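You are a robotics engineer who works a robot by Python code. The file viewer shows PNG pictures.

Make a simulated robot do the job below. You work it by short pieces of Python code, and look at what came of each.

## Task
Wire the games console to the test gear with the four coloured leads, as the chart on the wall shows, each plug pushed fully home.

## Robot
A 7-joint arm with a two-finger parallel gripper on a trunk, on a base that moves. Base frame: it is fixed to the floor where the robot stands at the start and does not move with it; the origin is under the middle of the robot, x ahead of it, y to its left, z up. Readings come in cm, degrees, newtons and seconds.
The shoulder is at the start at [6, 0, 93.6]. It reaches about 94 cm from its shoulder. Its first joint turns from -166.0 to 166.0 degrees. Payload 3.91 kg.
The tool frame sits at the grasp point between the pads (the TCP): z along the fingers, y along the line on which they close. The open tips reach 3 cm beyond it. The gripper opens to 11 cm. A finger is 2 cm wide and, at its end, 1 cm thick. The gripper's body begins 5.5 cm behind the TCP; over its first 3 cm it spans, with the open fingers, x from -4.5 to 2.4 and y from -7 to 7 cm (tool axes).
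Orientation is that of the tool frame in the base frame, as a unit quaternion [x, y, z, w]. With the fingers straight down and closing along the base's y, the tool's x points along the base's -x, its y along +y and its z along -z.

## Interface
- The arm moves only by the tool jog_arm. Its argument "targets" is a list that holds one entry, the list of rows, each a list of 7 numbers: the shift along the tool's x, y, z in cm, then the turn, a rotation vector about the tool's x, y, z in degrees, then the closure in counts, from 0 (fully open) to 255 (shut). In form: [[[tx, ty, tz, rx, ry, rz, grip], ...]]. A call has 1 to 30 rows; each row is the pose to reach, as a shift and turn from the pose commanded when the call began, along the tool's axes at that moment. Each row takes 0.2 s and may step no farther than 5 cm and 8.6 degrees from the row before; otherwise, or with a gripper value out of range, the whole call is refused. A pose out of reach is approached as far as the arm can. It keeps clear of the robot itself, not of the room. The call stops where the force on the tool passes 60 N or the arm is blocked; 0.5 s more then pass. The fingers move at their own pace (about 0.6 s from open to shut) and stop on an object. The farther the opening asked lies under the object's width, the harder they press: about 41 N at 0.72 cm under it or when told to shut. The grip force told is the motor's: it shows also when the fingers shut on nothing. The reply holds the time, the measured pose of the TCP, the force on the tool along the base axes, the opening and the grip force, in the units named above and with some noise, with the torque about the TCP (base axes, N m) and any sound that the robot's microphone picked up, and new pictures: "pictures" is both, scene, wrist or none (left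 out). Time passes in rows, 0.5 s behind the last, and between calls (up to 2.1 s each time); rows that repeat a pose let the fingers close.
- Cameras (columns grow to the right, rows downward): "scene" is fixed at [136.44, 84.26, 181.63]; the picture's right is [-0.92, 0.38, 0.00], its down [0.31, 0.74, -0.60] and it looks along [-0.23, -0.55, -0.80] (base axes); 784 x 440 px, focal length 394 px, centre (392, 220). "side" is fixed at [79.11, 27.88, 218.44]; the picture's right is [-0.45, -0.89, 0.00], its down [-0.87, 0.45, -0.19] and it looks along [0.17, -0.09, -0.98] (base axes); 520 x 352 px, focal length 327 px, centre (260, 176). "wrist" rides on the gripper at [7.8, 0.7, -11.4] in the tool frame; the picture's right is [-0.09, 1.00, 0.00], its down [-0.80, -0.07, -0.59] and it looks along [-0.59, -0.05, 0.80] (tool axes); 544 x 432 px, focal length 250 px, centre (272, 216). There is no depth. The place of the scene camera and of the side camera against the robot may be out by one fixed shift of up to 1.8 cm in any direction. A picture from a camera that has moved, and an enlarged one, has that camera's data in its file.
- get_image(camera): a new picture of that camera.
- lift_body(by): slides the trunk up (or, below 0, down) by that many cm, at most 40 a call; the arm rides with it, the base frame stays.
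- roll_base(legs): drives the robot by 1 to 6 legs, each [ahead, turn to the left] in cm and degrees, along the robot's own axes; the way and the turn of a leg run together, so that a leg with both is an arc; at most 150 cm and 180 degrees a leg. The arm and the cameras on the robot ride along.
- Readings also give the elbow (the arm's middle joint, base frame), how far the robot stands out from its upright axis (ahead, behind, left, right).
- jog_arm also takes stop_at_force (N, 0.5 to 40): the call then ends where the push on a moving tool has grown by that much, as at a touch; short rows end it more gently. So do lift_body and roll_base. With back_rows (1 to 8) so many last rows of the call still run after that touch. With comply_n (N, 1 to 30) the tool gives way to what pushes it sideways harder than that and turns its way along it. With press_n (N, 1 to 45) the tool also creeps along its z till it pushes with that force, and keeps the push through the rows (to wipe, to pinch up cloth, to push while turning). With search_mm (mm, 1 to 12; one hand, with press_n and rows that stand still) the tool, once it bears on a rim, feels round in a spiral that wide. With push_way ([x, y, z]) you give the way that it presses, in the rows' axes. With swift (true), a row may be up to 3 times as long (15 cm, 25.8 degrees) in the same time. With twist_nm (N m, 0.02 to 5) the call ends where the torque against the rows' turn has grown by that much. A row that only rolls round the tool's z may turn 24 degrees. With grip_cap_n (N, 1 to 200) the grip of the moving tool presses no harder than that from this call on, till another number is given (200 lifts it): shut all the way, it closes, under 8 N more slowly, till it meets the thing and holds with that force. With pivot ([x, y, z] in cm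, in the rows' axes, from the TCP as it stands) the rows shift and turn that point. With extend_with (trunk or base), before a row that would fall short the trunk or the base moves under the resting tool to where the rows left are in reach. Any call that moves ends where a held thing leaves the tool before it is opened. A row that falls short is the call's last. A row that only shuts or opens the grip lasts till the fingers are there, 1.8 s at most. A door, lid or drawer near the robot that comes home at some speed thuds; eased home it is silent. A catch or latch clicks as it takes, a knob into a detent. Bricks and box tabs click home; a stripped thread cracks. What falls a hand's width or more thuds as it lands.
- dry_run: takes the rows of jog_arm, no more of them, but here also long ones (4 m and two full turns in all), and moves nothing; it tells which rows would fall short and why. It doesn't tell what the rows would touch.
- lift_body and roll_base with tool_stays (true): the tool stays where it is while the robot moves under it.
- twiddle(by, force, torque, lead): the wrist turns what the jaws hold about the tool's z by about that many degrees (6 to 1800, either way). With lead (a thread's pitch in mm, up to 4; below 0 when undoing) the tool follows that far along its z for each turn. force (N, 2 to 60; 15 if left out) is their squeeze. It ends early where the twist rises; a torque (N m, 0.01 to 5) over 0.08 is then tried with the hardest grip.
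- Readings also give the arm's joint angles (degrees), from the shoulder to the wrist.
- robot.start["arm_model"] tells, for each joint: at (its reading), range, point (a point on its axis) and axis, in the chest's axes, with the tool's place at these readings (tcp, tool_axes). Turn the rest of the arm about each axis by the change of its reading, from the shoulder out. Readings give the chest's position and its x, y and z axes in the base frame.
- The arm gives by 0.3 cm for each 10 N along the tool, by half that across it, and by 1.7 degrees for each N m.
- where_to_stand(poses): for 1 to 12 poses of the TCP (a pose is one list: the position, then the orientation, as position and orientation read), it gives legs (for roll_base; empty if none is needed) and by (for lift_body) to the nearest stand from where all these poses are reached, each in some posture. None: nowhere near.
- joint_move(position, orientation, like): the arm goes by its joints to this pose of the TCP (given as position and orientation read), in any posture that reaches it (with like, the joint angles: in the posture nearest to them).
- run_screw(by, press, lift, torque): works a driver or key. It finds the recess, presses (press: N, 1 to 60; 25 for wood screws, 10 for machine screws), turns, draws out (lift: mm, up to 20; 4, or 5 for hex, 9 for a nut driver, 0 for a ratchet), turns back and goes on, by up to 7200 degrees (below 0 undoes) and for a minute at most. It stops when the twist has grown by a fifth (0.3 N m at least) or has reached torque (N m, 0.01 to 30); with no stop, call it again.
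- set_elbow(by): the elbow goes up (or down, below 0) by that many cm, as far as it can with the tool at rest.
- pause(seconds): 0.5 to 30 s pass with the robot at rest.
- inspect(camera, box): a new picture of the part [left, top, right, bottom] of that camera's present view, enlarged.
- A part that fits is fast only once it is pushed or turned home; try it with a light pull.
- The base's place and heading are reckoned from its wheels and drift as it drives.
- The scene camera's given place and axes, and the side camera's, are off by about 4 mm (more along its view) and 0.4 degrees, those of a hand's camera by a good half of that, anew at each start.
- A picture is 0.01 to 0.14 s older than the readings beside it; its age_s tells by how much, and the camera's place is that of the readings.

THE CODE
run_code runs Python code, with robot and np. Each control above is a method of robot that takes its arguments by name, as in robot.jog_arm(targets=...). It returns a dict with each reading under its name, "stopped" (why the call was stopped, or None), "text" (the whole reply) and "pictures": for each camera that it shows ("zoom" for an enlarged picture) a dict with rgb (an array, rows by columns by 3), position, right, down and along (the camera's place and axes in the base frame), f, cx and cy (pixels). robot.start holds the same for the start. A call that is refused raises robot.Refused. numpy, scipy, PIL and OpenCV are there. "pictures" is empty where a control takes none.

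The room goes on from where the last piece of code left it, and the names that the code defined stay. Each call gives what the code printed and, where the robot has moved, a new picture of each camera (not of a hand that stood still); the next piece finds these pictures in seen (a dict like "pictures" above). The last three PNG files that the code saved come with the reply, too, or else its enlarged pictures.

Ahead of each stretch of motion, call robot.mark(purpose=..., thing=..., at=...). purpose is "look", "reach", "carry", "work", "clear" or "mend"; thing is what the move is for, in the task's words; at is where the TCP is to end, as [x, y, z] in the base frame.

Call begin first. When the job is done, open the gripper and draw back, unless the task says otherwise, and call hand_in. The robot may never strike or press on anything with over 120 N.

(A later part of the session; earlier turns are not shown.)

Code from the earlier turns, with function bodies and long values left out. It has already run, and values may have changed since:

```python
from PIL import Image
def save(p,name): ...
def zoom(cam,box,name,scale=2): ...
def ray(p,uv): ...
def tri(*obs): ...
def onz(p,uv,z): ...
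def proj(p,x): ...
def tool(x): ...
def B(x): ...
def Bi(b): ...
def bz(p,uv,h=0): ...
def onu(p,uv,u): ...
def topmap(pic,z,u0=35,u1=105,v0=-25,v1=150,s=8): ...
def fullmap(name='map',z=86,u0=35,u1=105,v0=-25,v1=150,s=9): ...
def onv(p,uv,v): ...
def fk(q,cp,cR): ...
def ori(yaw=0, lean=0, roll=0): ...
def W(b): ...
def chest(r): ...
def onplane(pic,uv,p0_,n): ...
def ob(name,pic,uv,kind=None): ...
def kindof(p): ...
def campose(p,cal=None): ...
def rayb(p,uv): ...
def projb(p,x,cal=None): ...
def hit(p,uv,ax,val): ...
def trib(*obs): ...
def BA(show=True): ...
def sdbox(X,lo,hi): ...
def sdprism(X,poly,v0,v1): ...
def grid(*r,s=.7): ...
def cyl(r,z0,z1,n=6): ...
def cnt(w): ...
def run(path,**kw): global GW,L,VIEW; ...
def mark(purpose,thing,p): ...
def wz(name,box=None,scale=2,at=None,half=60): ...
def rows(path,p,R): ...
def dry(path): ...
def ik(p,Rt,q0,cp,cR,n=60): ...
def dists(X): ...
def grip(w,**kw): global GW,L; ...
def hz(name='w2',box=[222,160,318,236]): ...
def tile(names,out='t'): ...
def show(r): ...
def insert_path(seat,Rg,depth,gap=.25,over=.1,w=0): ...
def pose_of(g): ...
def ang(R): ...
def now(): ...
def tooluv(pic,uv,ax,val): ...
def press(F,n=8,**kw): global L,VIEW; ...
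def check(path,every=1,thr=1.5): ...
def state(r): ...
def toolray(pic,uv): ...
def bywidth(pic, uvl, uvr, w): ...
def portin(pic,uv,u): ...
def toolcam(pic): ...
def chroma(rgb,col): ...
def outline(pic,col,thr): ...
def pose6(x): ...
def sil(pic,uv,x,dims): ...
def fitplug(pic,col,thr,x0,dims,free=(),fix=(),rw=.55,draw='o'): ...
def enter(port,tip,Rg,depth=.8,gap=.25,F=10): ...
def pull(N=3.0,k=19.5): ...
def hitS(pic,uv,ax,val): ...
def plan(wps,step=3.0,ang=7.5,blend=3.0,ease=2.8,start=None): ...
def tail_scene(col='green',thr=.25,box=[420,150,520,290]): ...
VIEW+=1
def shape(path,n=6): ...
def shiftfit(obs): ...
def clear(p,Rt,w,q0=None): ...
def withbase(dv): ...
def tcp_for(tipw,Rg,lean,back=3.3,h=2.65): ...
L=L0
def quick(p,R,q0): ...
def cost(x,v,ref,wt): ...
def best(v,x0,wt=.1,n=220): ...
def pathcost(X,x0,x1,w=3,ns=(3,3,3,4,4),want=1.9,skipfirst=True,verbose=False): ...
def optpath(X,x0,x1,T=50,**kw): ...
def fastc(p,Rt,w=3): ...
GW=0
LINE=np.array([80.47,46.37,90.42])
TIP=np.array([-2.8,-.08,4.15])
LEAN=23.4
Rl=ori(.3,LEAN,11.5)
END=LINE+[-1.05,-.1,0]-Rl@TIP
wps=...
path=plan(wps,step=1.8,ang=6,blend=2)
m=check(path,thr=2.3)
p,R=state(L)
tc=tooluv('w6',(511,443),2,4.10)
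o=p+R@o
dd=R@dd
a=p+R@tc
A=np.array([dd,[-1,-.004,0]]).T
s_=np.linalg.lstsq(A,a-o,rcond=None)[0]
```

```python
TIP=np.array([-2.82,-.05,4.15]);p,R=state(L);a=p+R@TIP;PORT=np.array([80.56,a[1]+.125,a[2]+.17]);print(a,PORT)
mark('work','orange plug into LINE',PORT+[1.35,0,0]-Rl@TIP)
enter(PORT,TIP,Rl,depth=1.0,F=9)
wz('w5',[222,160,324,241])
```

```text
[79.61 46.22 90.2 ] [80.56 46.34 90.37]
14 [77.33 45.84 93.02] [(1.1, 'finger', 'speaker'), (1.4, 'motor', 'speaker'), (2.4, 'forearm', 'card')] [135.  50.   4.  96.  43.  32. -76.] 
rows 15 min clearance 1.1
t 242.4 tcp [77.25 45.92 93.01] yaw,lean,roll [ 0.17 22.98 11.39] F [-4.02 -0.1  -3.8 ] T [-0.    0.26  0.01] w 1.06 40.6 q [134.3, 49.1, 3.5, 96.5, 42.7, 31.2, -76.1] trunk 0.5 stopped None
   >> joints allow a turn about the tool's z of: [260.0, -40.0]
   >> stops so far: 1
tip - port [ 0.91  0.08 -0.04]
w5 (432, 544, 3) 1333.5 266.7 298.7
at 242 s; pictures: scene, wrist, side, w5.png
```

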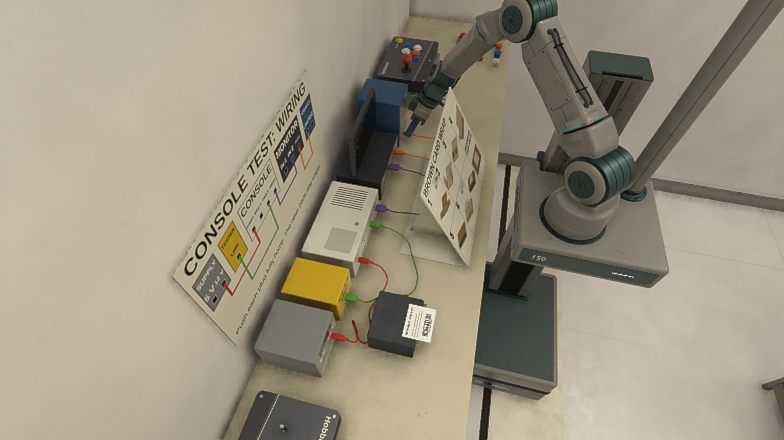

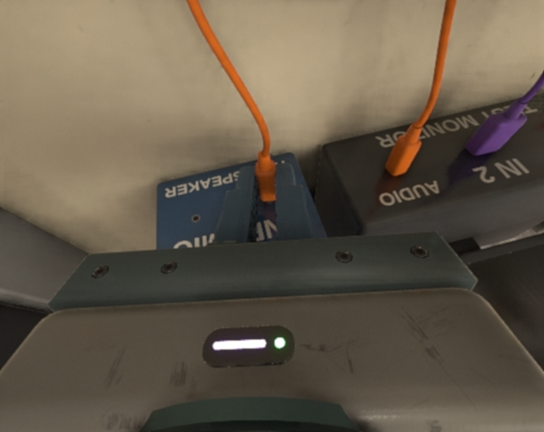

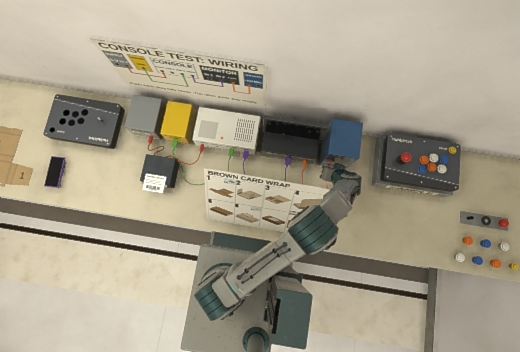

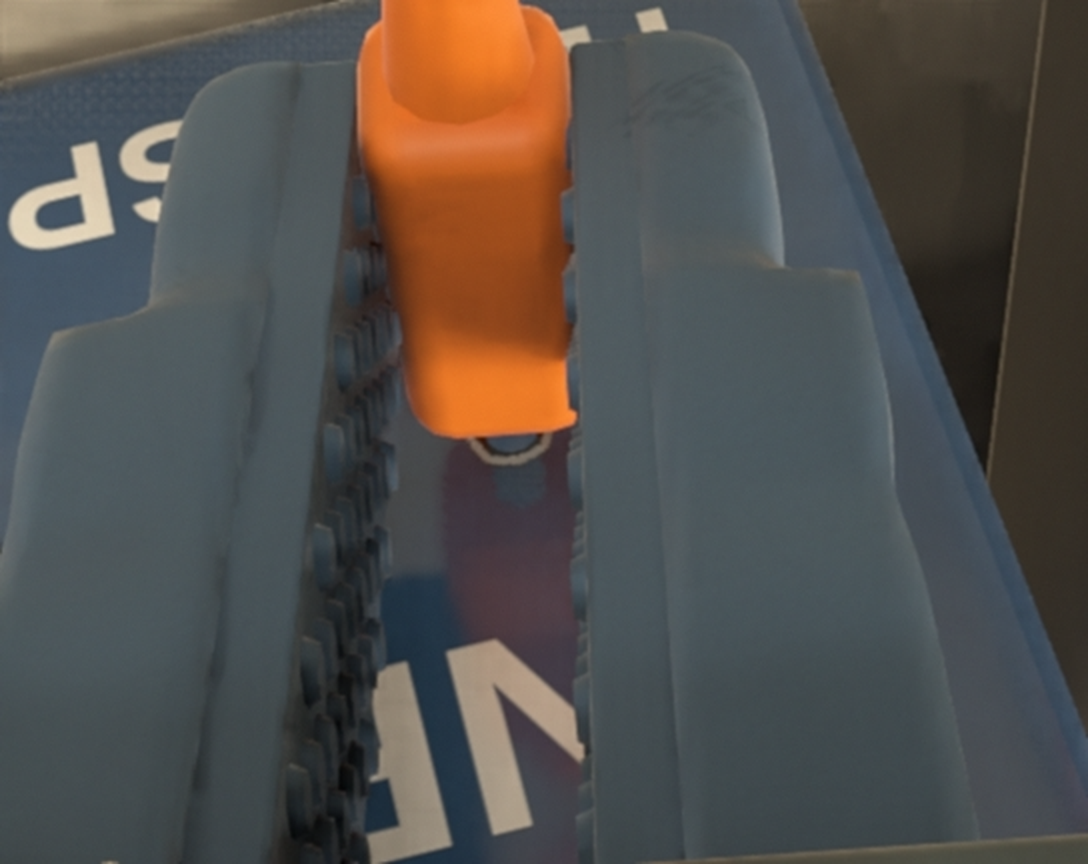

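```python
p,R=now();dv=R.T@[1,.004,0];dn=R.T@[0,0,-.1]
L=robot.jog_arm(targets=[[[float(dn[0]),float(dn[1]),float(dn[2]),0,0,0,cnt(GW)]]*10],press_n=18,push_way=[float(x) for x in dv]);VIEW+=1;show(L)
wz('w5',[222,160,324,241])
if 'snap' in L['text']:
    pull(2.5,21.5);wz('w9',[222,160,324,241])
```

```text
t 244.6 tcp [77.81 45.85 93.04] yaw,lean,roll [ 0.35 22.61 11.49] F [-18.6    1.84   2.  ] T [0.04 0.35 0.15] w 1.06 40.8 q [132.9, 50.0, 2.5, 94.5, 41.9, 32.5, -74.3] trunk 0.5 stopped None
   >> mean force: [-9.13, 8.64, -0.61]
   >> joints allow a turn about the tool's z of: [260.0, -50.0]
   >> heard: snap
   >> stops so far: 1
   mean F (bench) [-12.47   1.55  -0.61]
w5 (432, 544, 3) 1333.5 266.7 298.7
t 246.0 tcp [77.86 45.9  93.02] yaw,lean,roll [ 0.18 23.29 11.23] F [ 1.59 -3.18 -2.4 ] T [-0.06  0.06 -0.1 ] w 1.06 41.3 q [133.9, 49.5, 3.5, 95.6, 42.8, 31.2, -75.7] trunk 0.5 stopped None
   >> joints allow a turn about the tool's z of: [260.0, -40.0]
   >> stops so far: 1
w9 (432, 544, 3) 1333.5 266.7 298.7
at 246 s; pictures: scene, wrist, side, w5.png, w9.png
```

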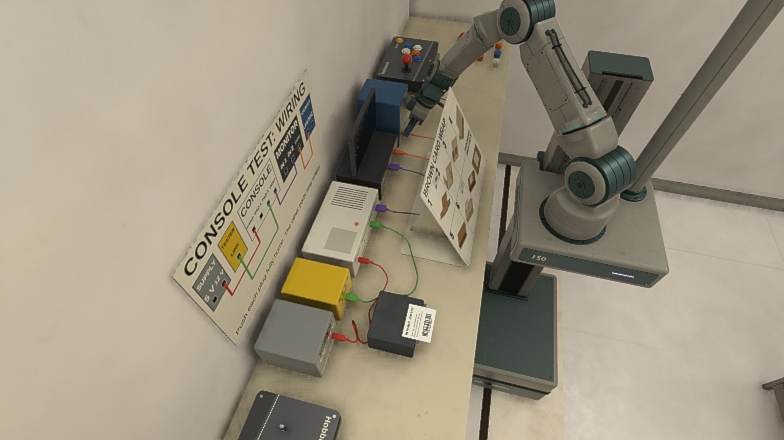

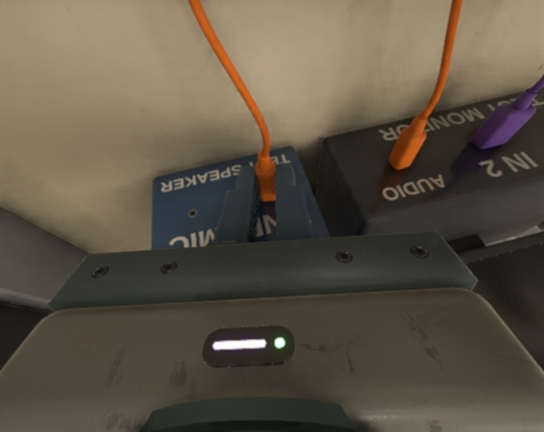

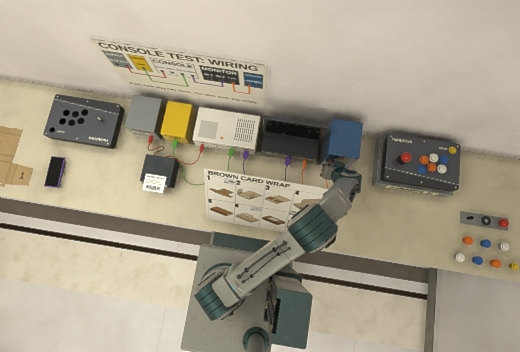

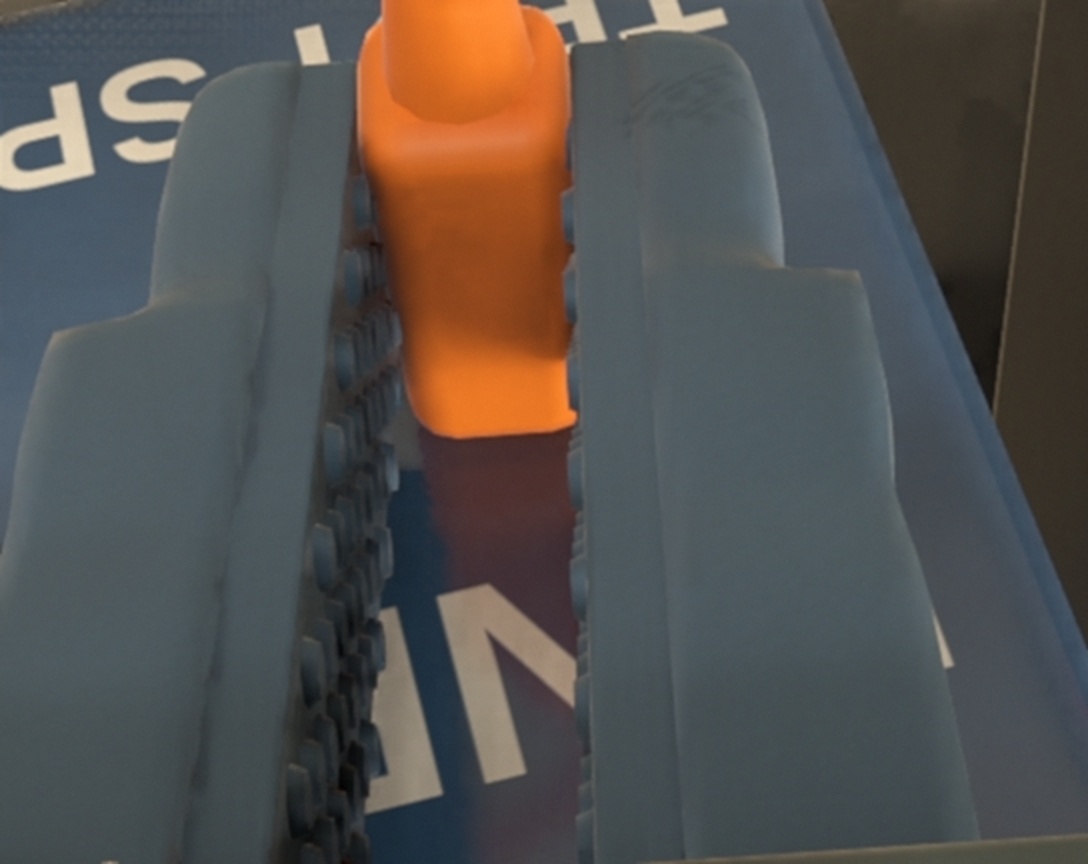

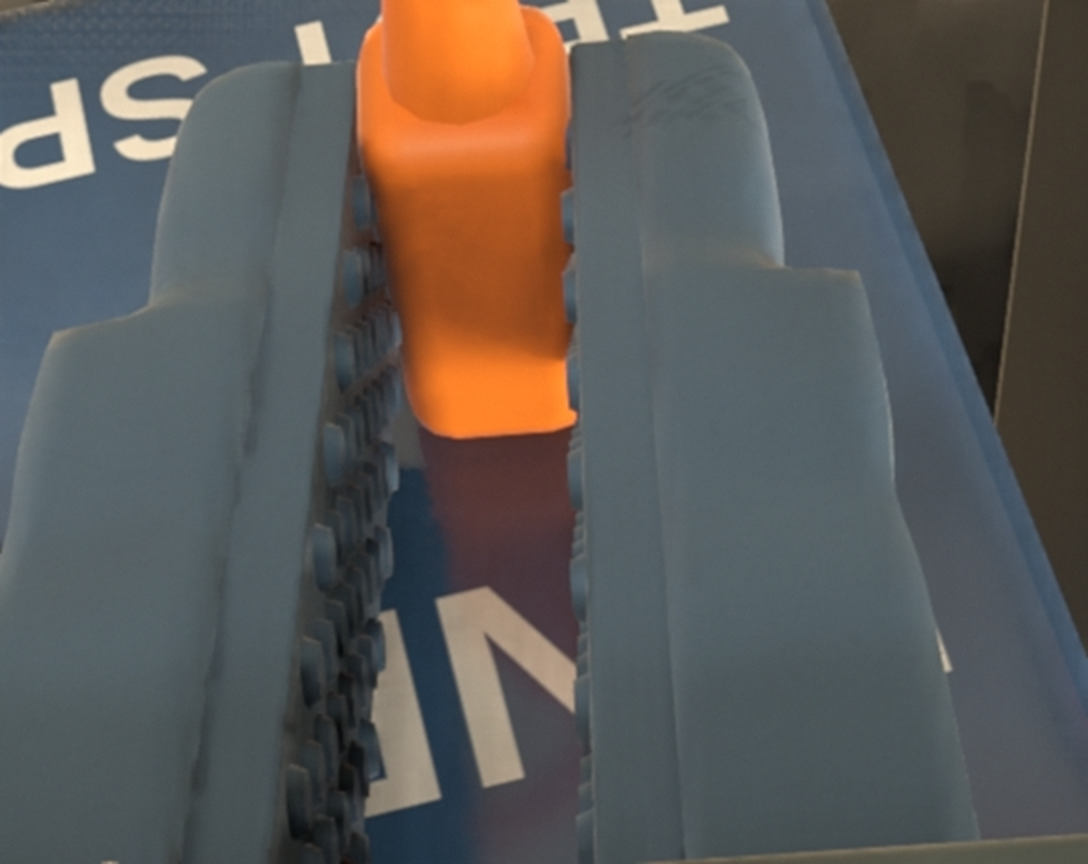

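```python
p,R=state(L);GW=3.0
FIN=np.array([69.0,36.0,108.0])
wps=[(p-R@[0,0,3.0]+[-.2,0,0],R,3.0),(np.array([73.5,40.3,100.5]),ori(0,21,11),6.0),(FIN,ori(0,16,7),9.0)]
path=plan(wps,step=2.2,ang=6,blend=1.5);m=check(path,thr=3);GW=0
if m>=1.0 and dry(path):
    mark('clear','orange plug in LINE',FIN);grip(3.0)
    run(plan(wps,step=2.2,ang=6,blend=1.5))
    wz('f1',at=np.array([79.5,51,90.4]),half=70)
```

```text
0 [77.54 45.77 93.65] [(0.9, 'finger', 'speaker'), (1.2, 'motor', 'speaker'), (2.5, 'forearm', 'card')] [134.  49.   3.  96.  43.  32. -76.] 
1 [76.9  45.48 94.89] [(1.5, 'finger', 'speaker'), (1.8, 'motor', 'speaker'), (2.6, 'cam', 'card')] [135.  47.   3.  96.  42.  33. -76.] 
2 [76.06 44.61 96.4 ] [(2.4, 'finger', 'speaker'), (2.6, 'motor', 'speaker'), (3.2, 'neck', 'card')] [135.  46.   2.  96.  41.  35. -75.] 
11 [ 69.  36. 108.] [(7.0, 'finger', 'card'), (7.7, 'body', 'card'), (8.7, 'finger', 'sample')] [136.  37.  -9.  88.  28.  54. -69.] 
rows 12 min clearance 0.9
at 246 s; pictures: none, as the robot has not moved
```

```python
if dry(path):
    mark('clear','orange plug in LINE',FIN);grip(3.0)
    run(plan(wps,step=2.2,ang=6,blend=1.5))
    wz('f1',at=np.array([79.5,53,90.4]),half=80)
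    s=robot.get_image(camera='side')['pictures']['side']
    for n,v in (('f2',105),('f3',62)):
        c=projb(s,np.array([78,v,90]));zoom('side',[int(c[0]-65),int(c[1]-44),int(c[0]+65),int(c[1]+44)],n)
```

```text
dry: every row is in reach
t 247.0 tcp [77.87 45.88 93.08] yaw,lean,roll [ 0.21 23.34 11.27] F [ 0.56 -0.09  0.3 ] T [-0.01  0.01  0.02] w 3.07 0.0 q [133.9, 49.5, 3.5, 95.5, 42.7, 31.3, -75.6] trunk 0.5 stopped None
   >> mean force: [-0.09, -0.07, -0.77]
   >> joints allow a turn about the tool's z of: [260.0, -40.0]
   >> stops so far: 1
   mean F (bench) [-0.03 -0.11 -0.77]
t 250.2 tcp [ 68.7   35.76 107.85] yaw,lean,roll [ 0.23 16.08  7.21] F [0.45 0.58 0.  ] T [-0.06 -0.01  0.01] w 9.06 0.0 q [136.3, 36.8, -9.1, 88.7, 28.0, 54.1, -68.8] trunk 0.5 stopped None
   >> joints allow a turn about the tool's z of: [260.0, -50.0]
   >> stops so far: 1
f1 (432, 544, 3) 850.1 -105.4 486.3
f2 (352, 520, 3) 1307.9 568.0 296.0
f3 (352, 520, 3) 1307.9 148.0 224.0
at 250 s; pictures: scene, wrist, side, f1.png, f2.png, f3.png
```

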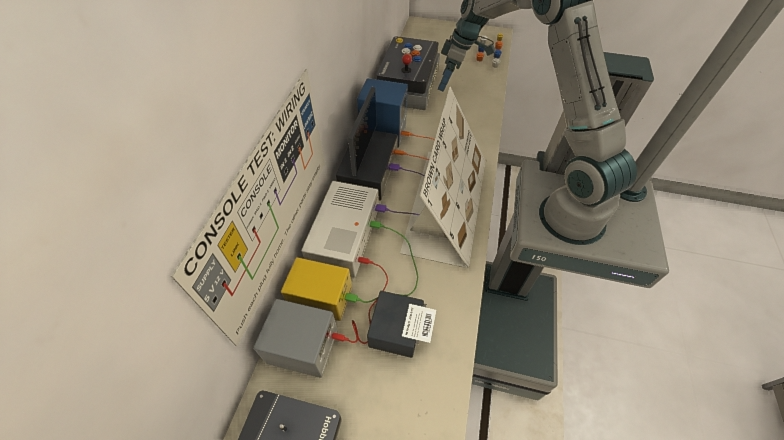

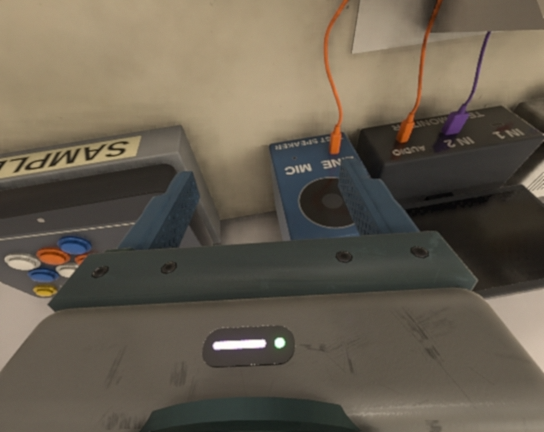

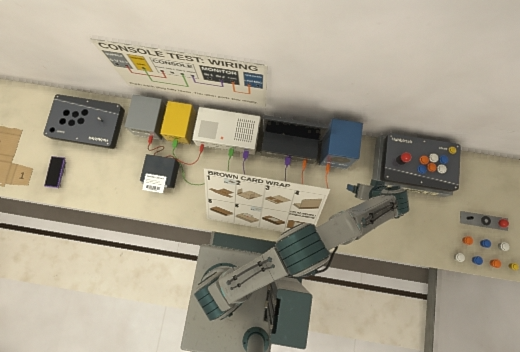

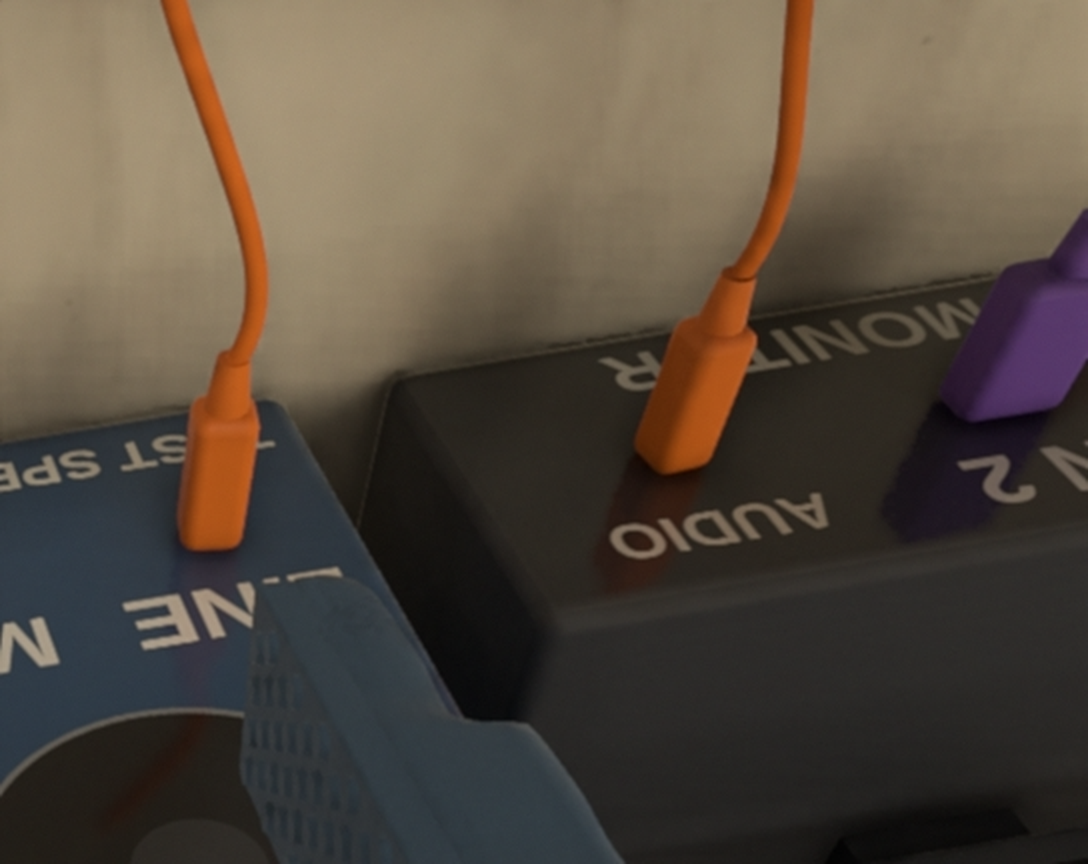

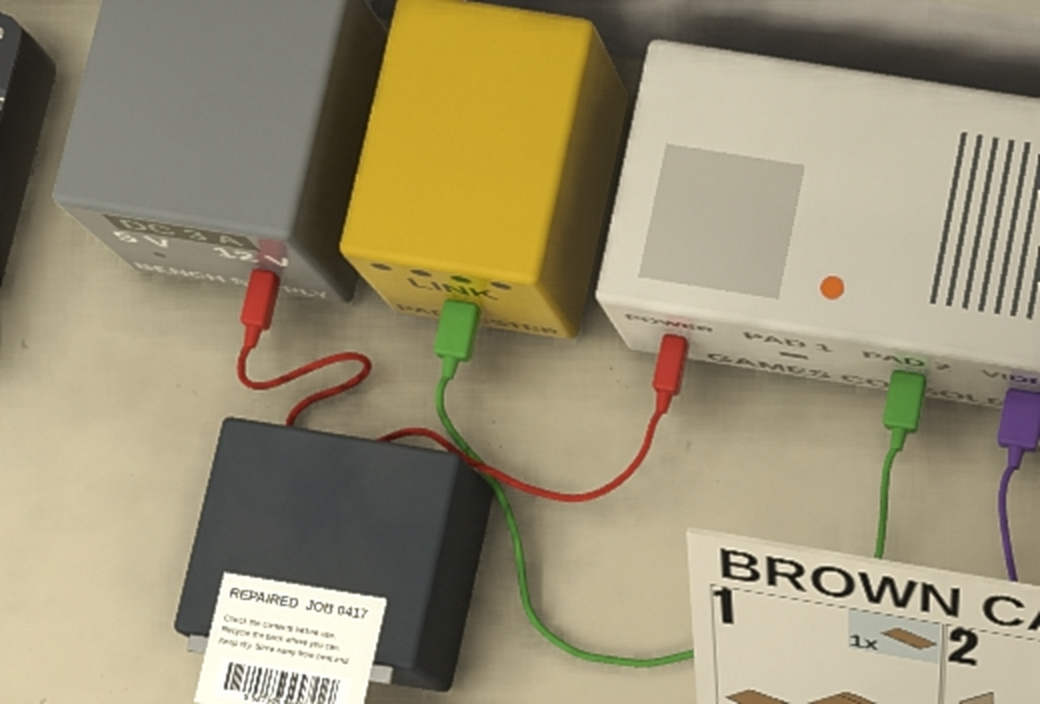

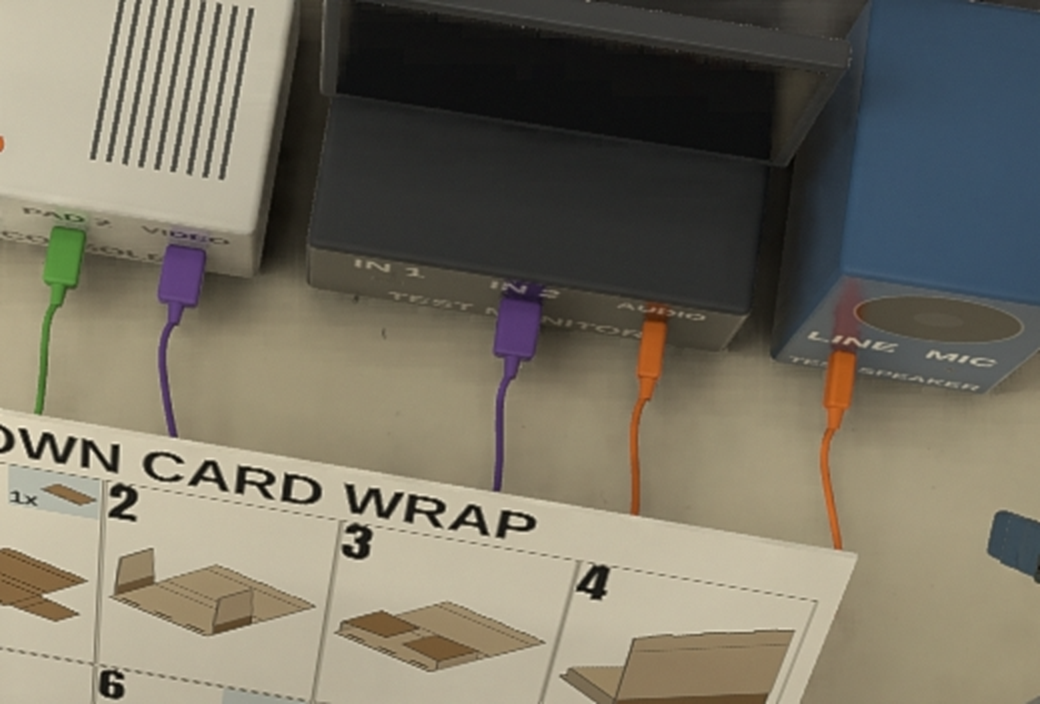

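```python
c=zoom('scene',[60,60,574,350],'tmp',1)
import os;os.remove('tmp.png')
a=zoom('side',[88,20,278,148],'chartf')
print(robot.start['pictures'].keys())
for cam in ('side','scene'):
    if cam in robot.start['pictures']:
        A=robot.start['pictures'][cam]['rgb'];B=robot.get_image(camera=cam)['pictures'][cam]['rgb']
        im=Image.fromarray(np.vstack([A,B]));im.resize((int(im.width*1.8),int(im.height*1.8)),Image.LANCZOS).save('cmp_'+cam+'.png')
```

```text
tmp (440, 784, 3) 598.2 505.8 242.8
chartf (352, 520, 3) 894.9 470.7 427.8
dict_keys(['scene', 'wrist', 'side'])
at 250 s; pictures: chartf.png, cmp_side.png, cmp_scene.png
```

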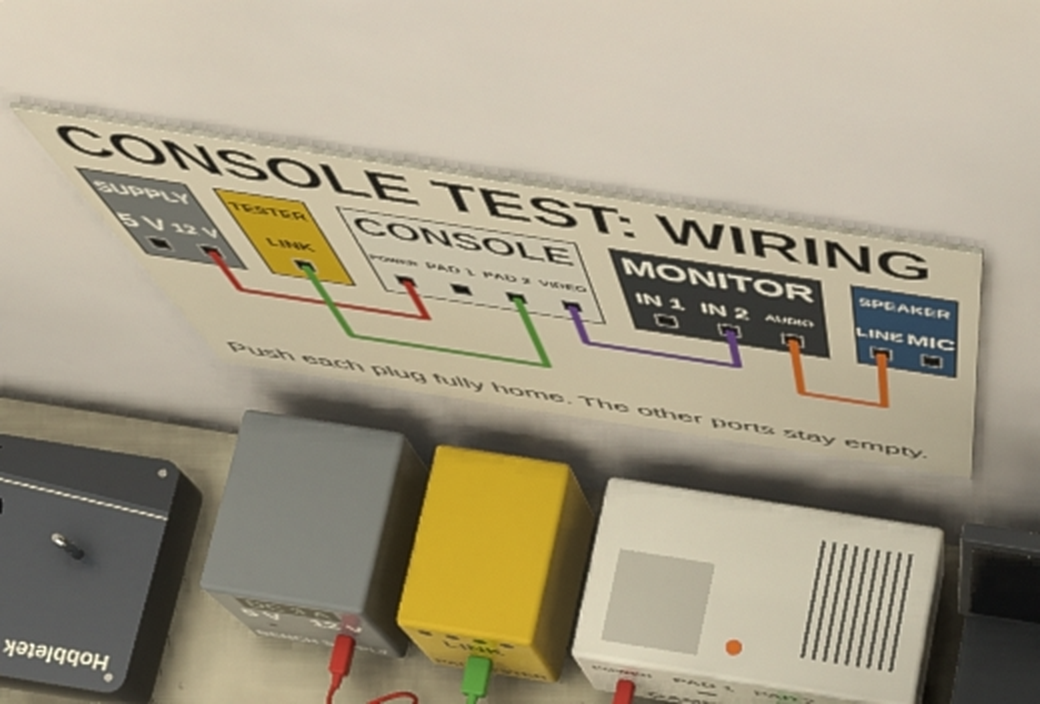

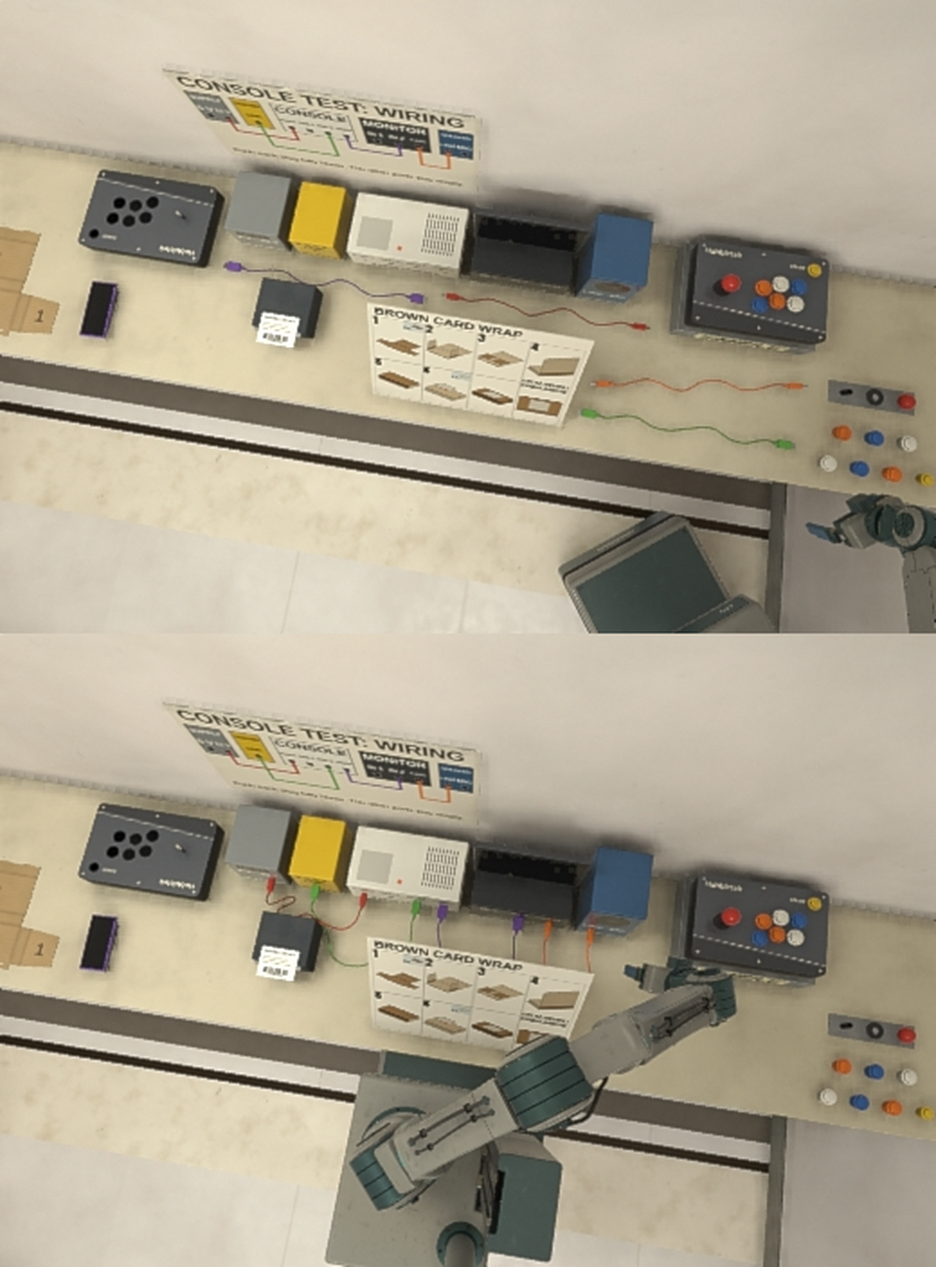

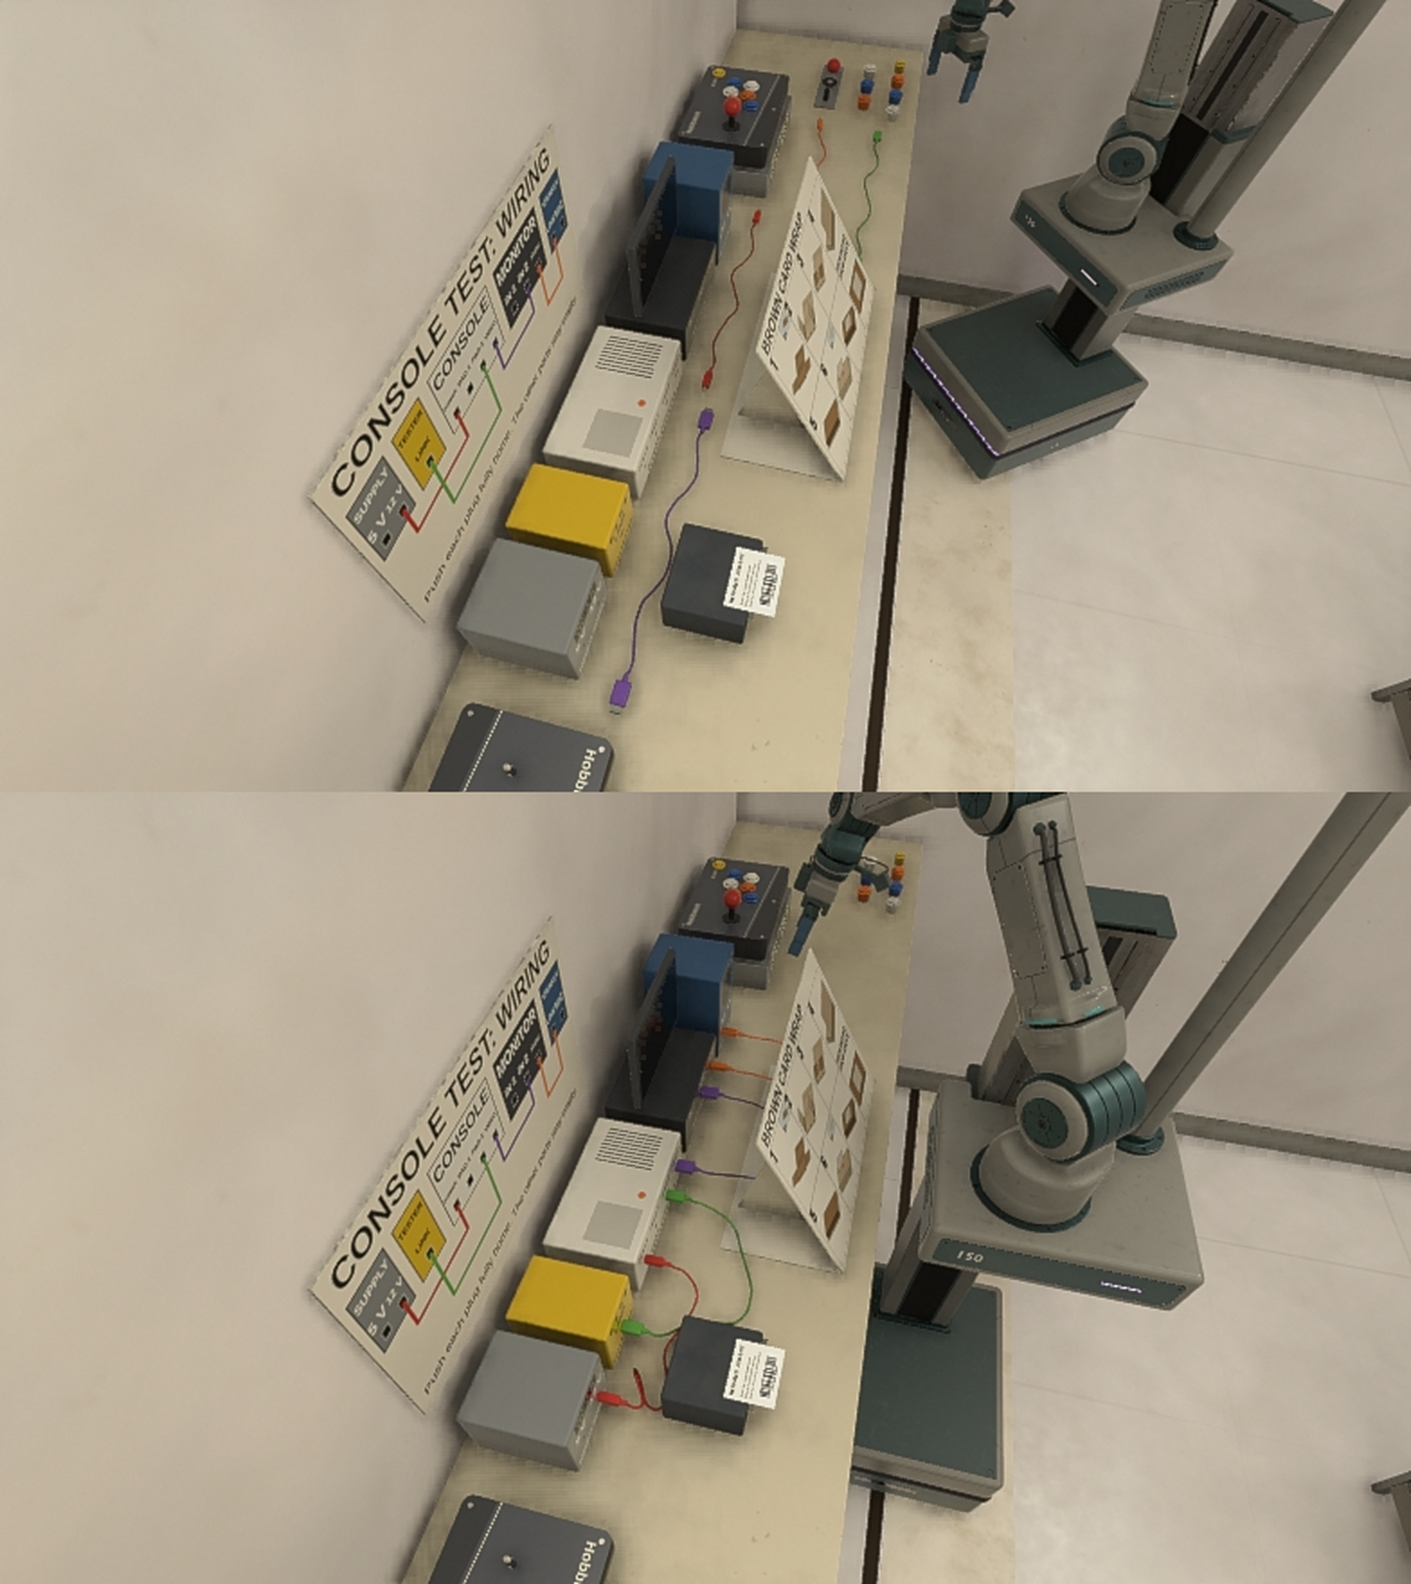

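Request:
hand_in()

```text
Handed in.
```

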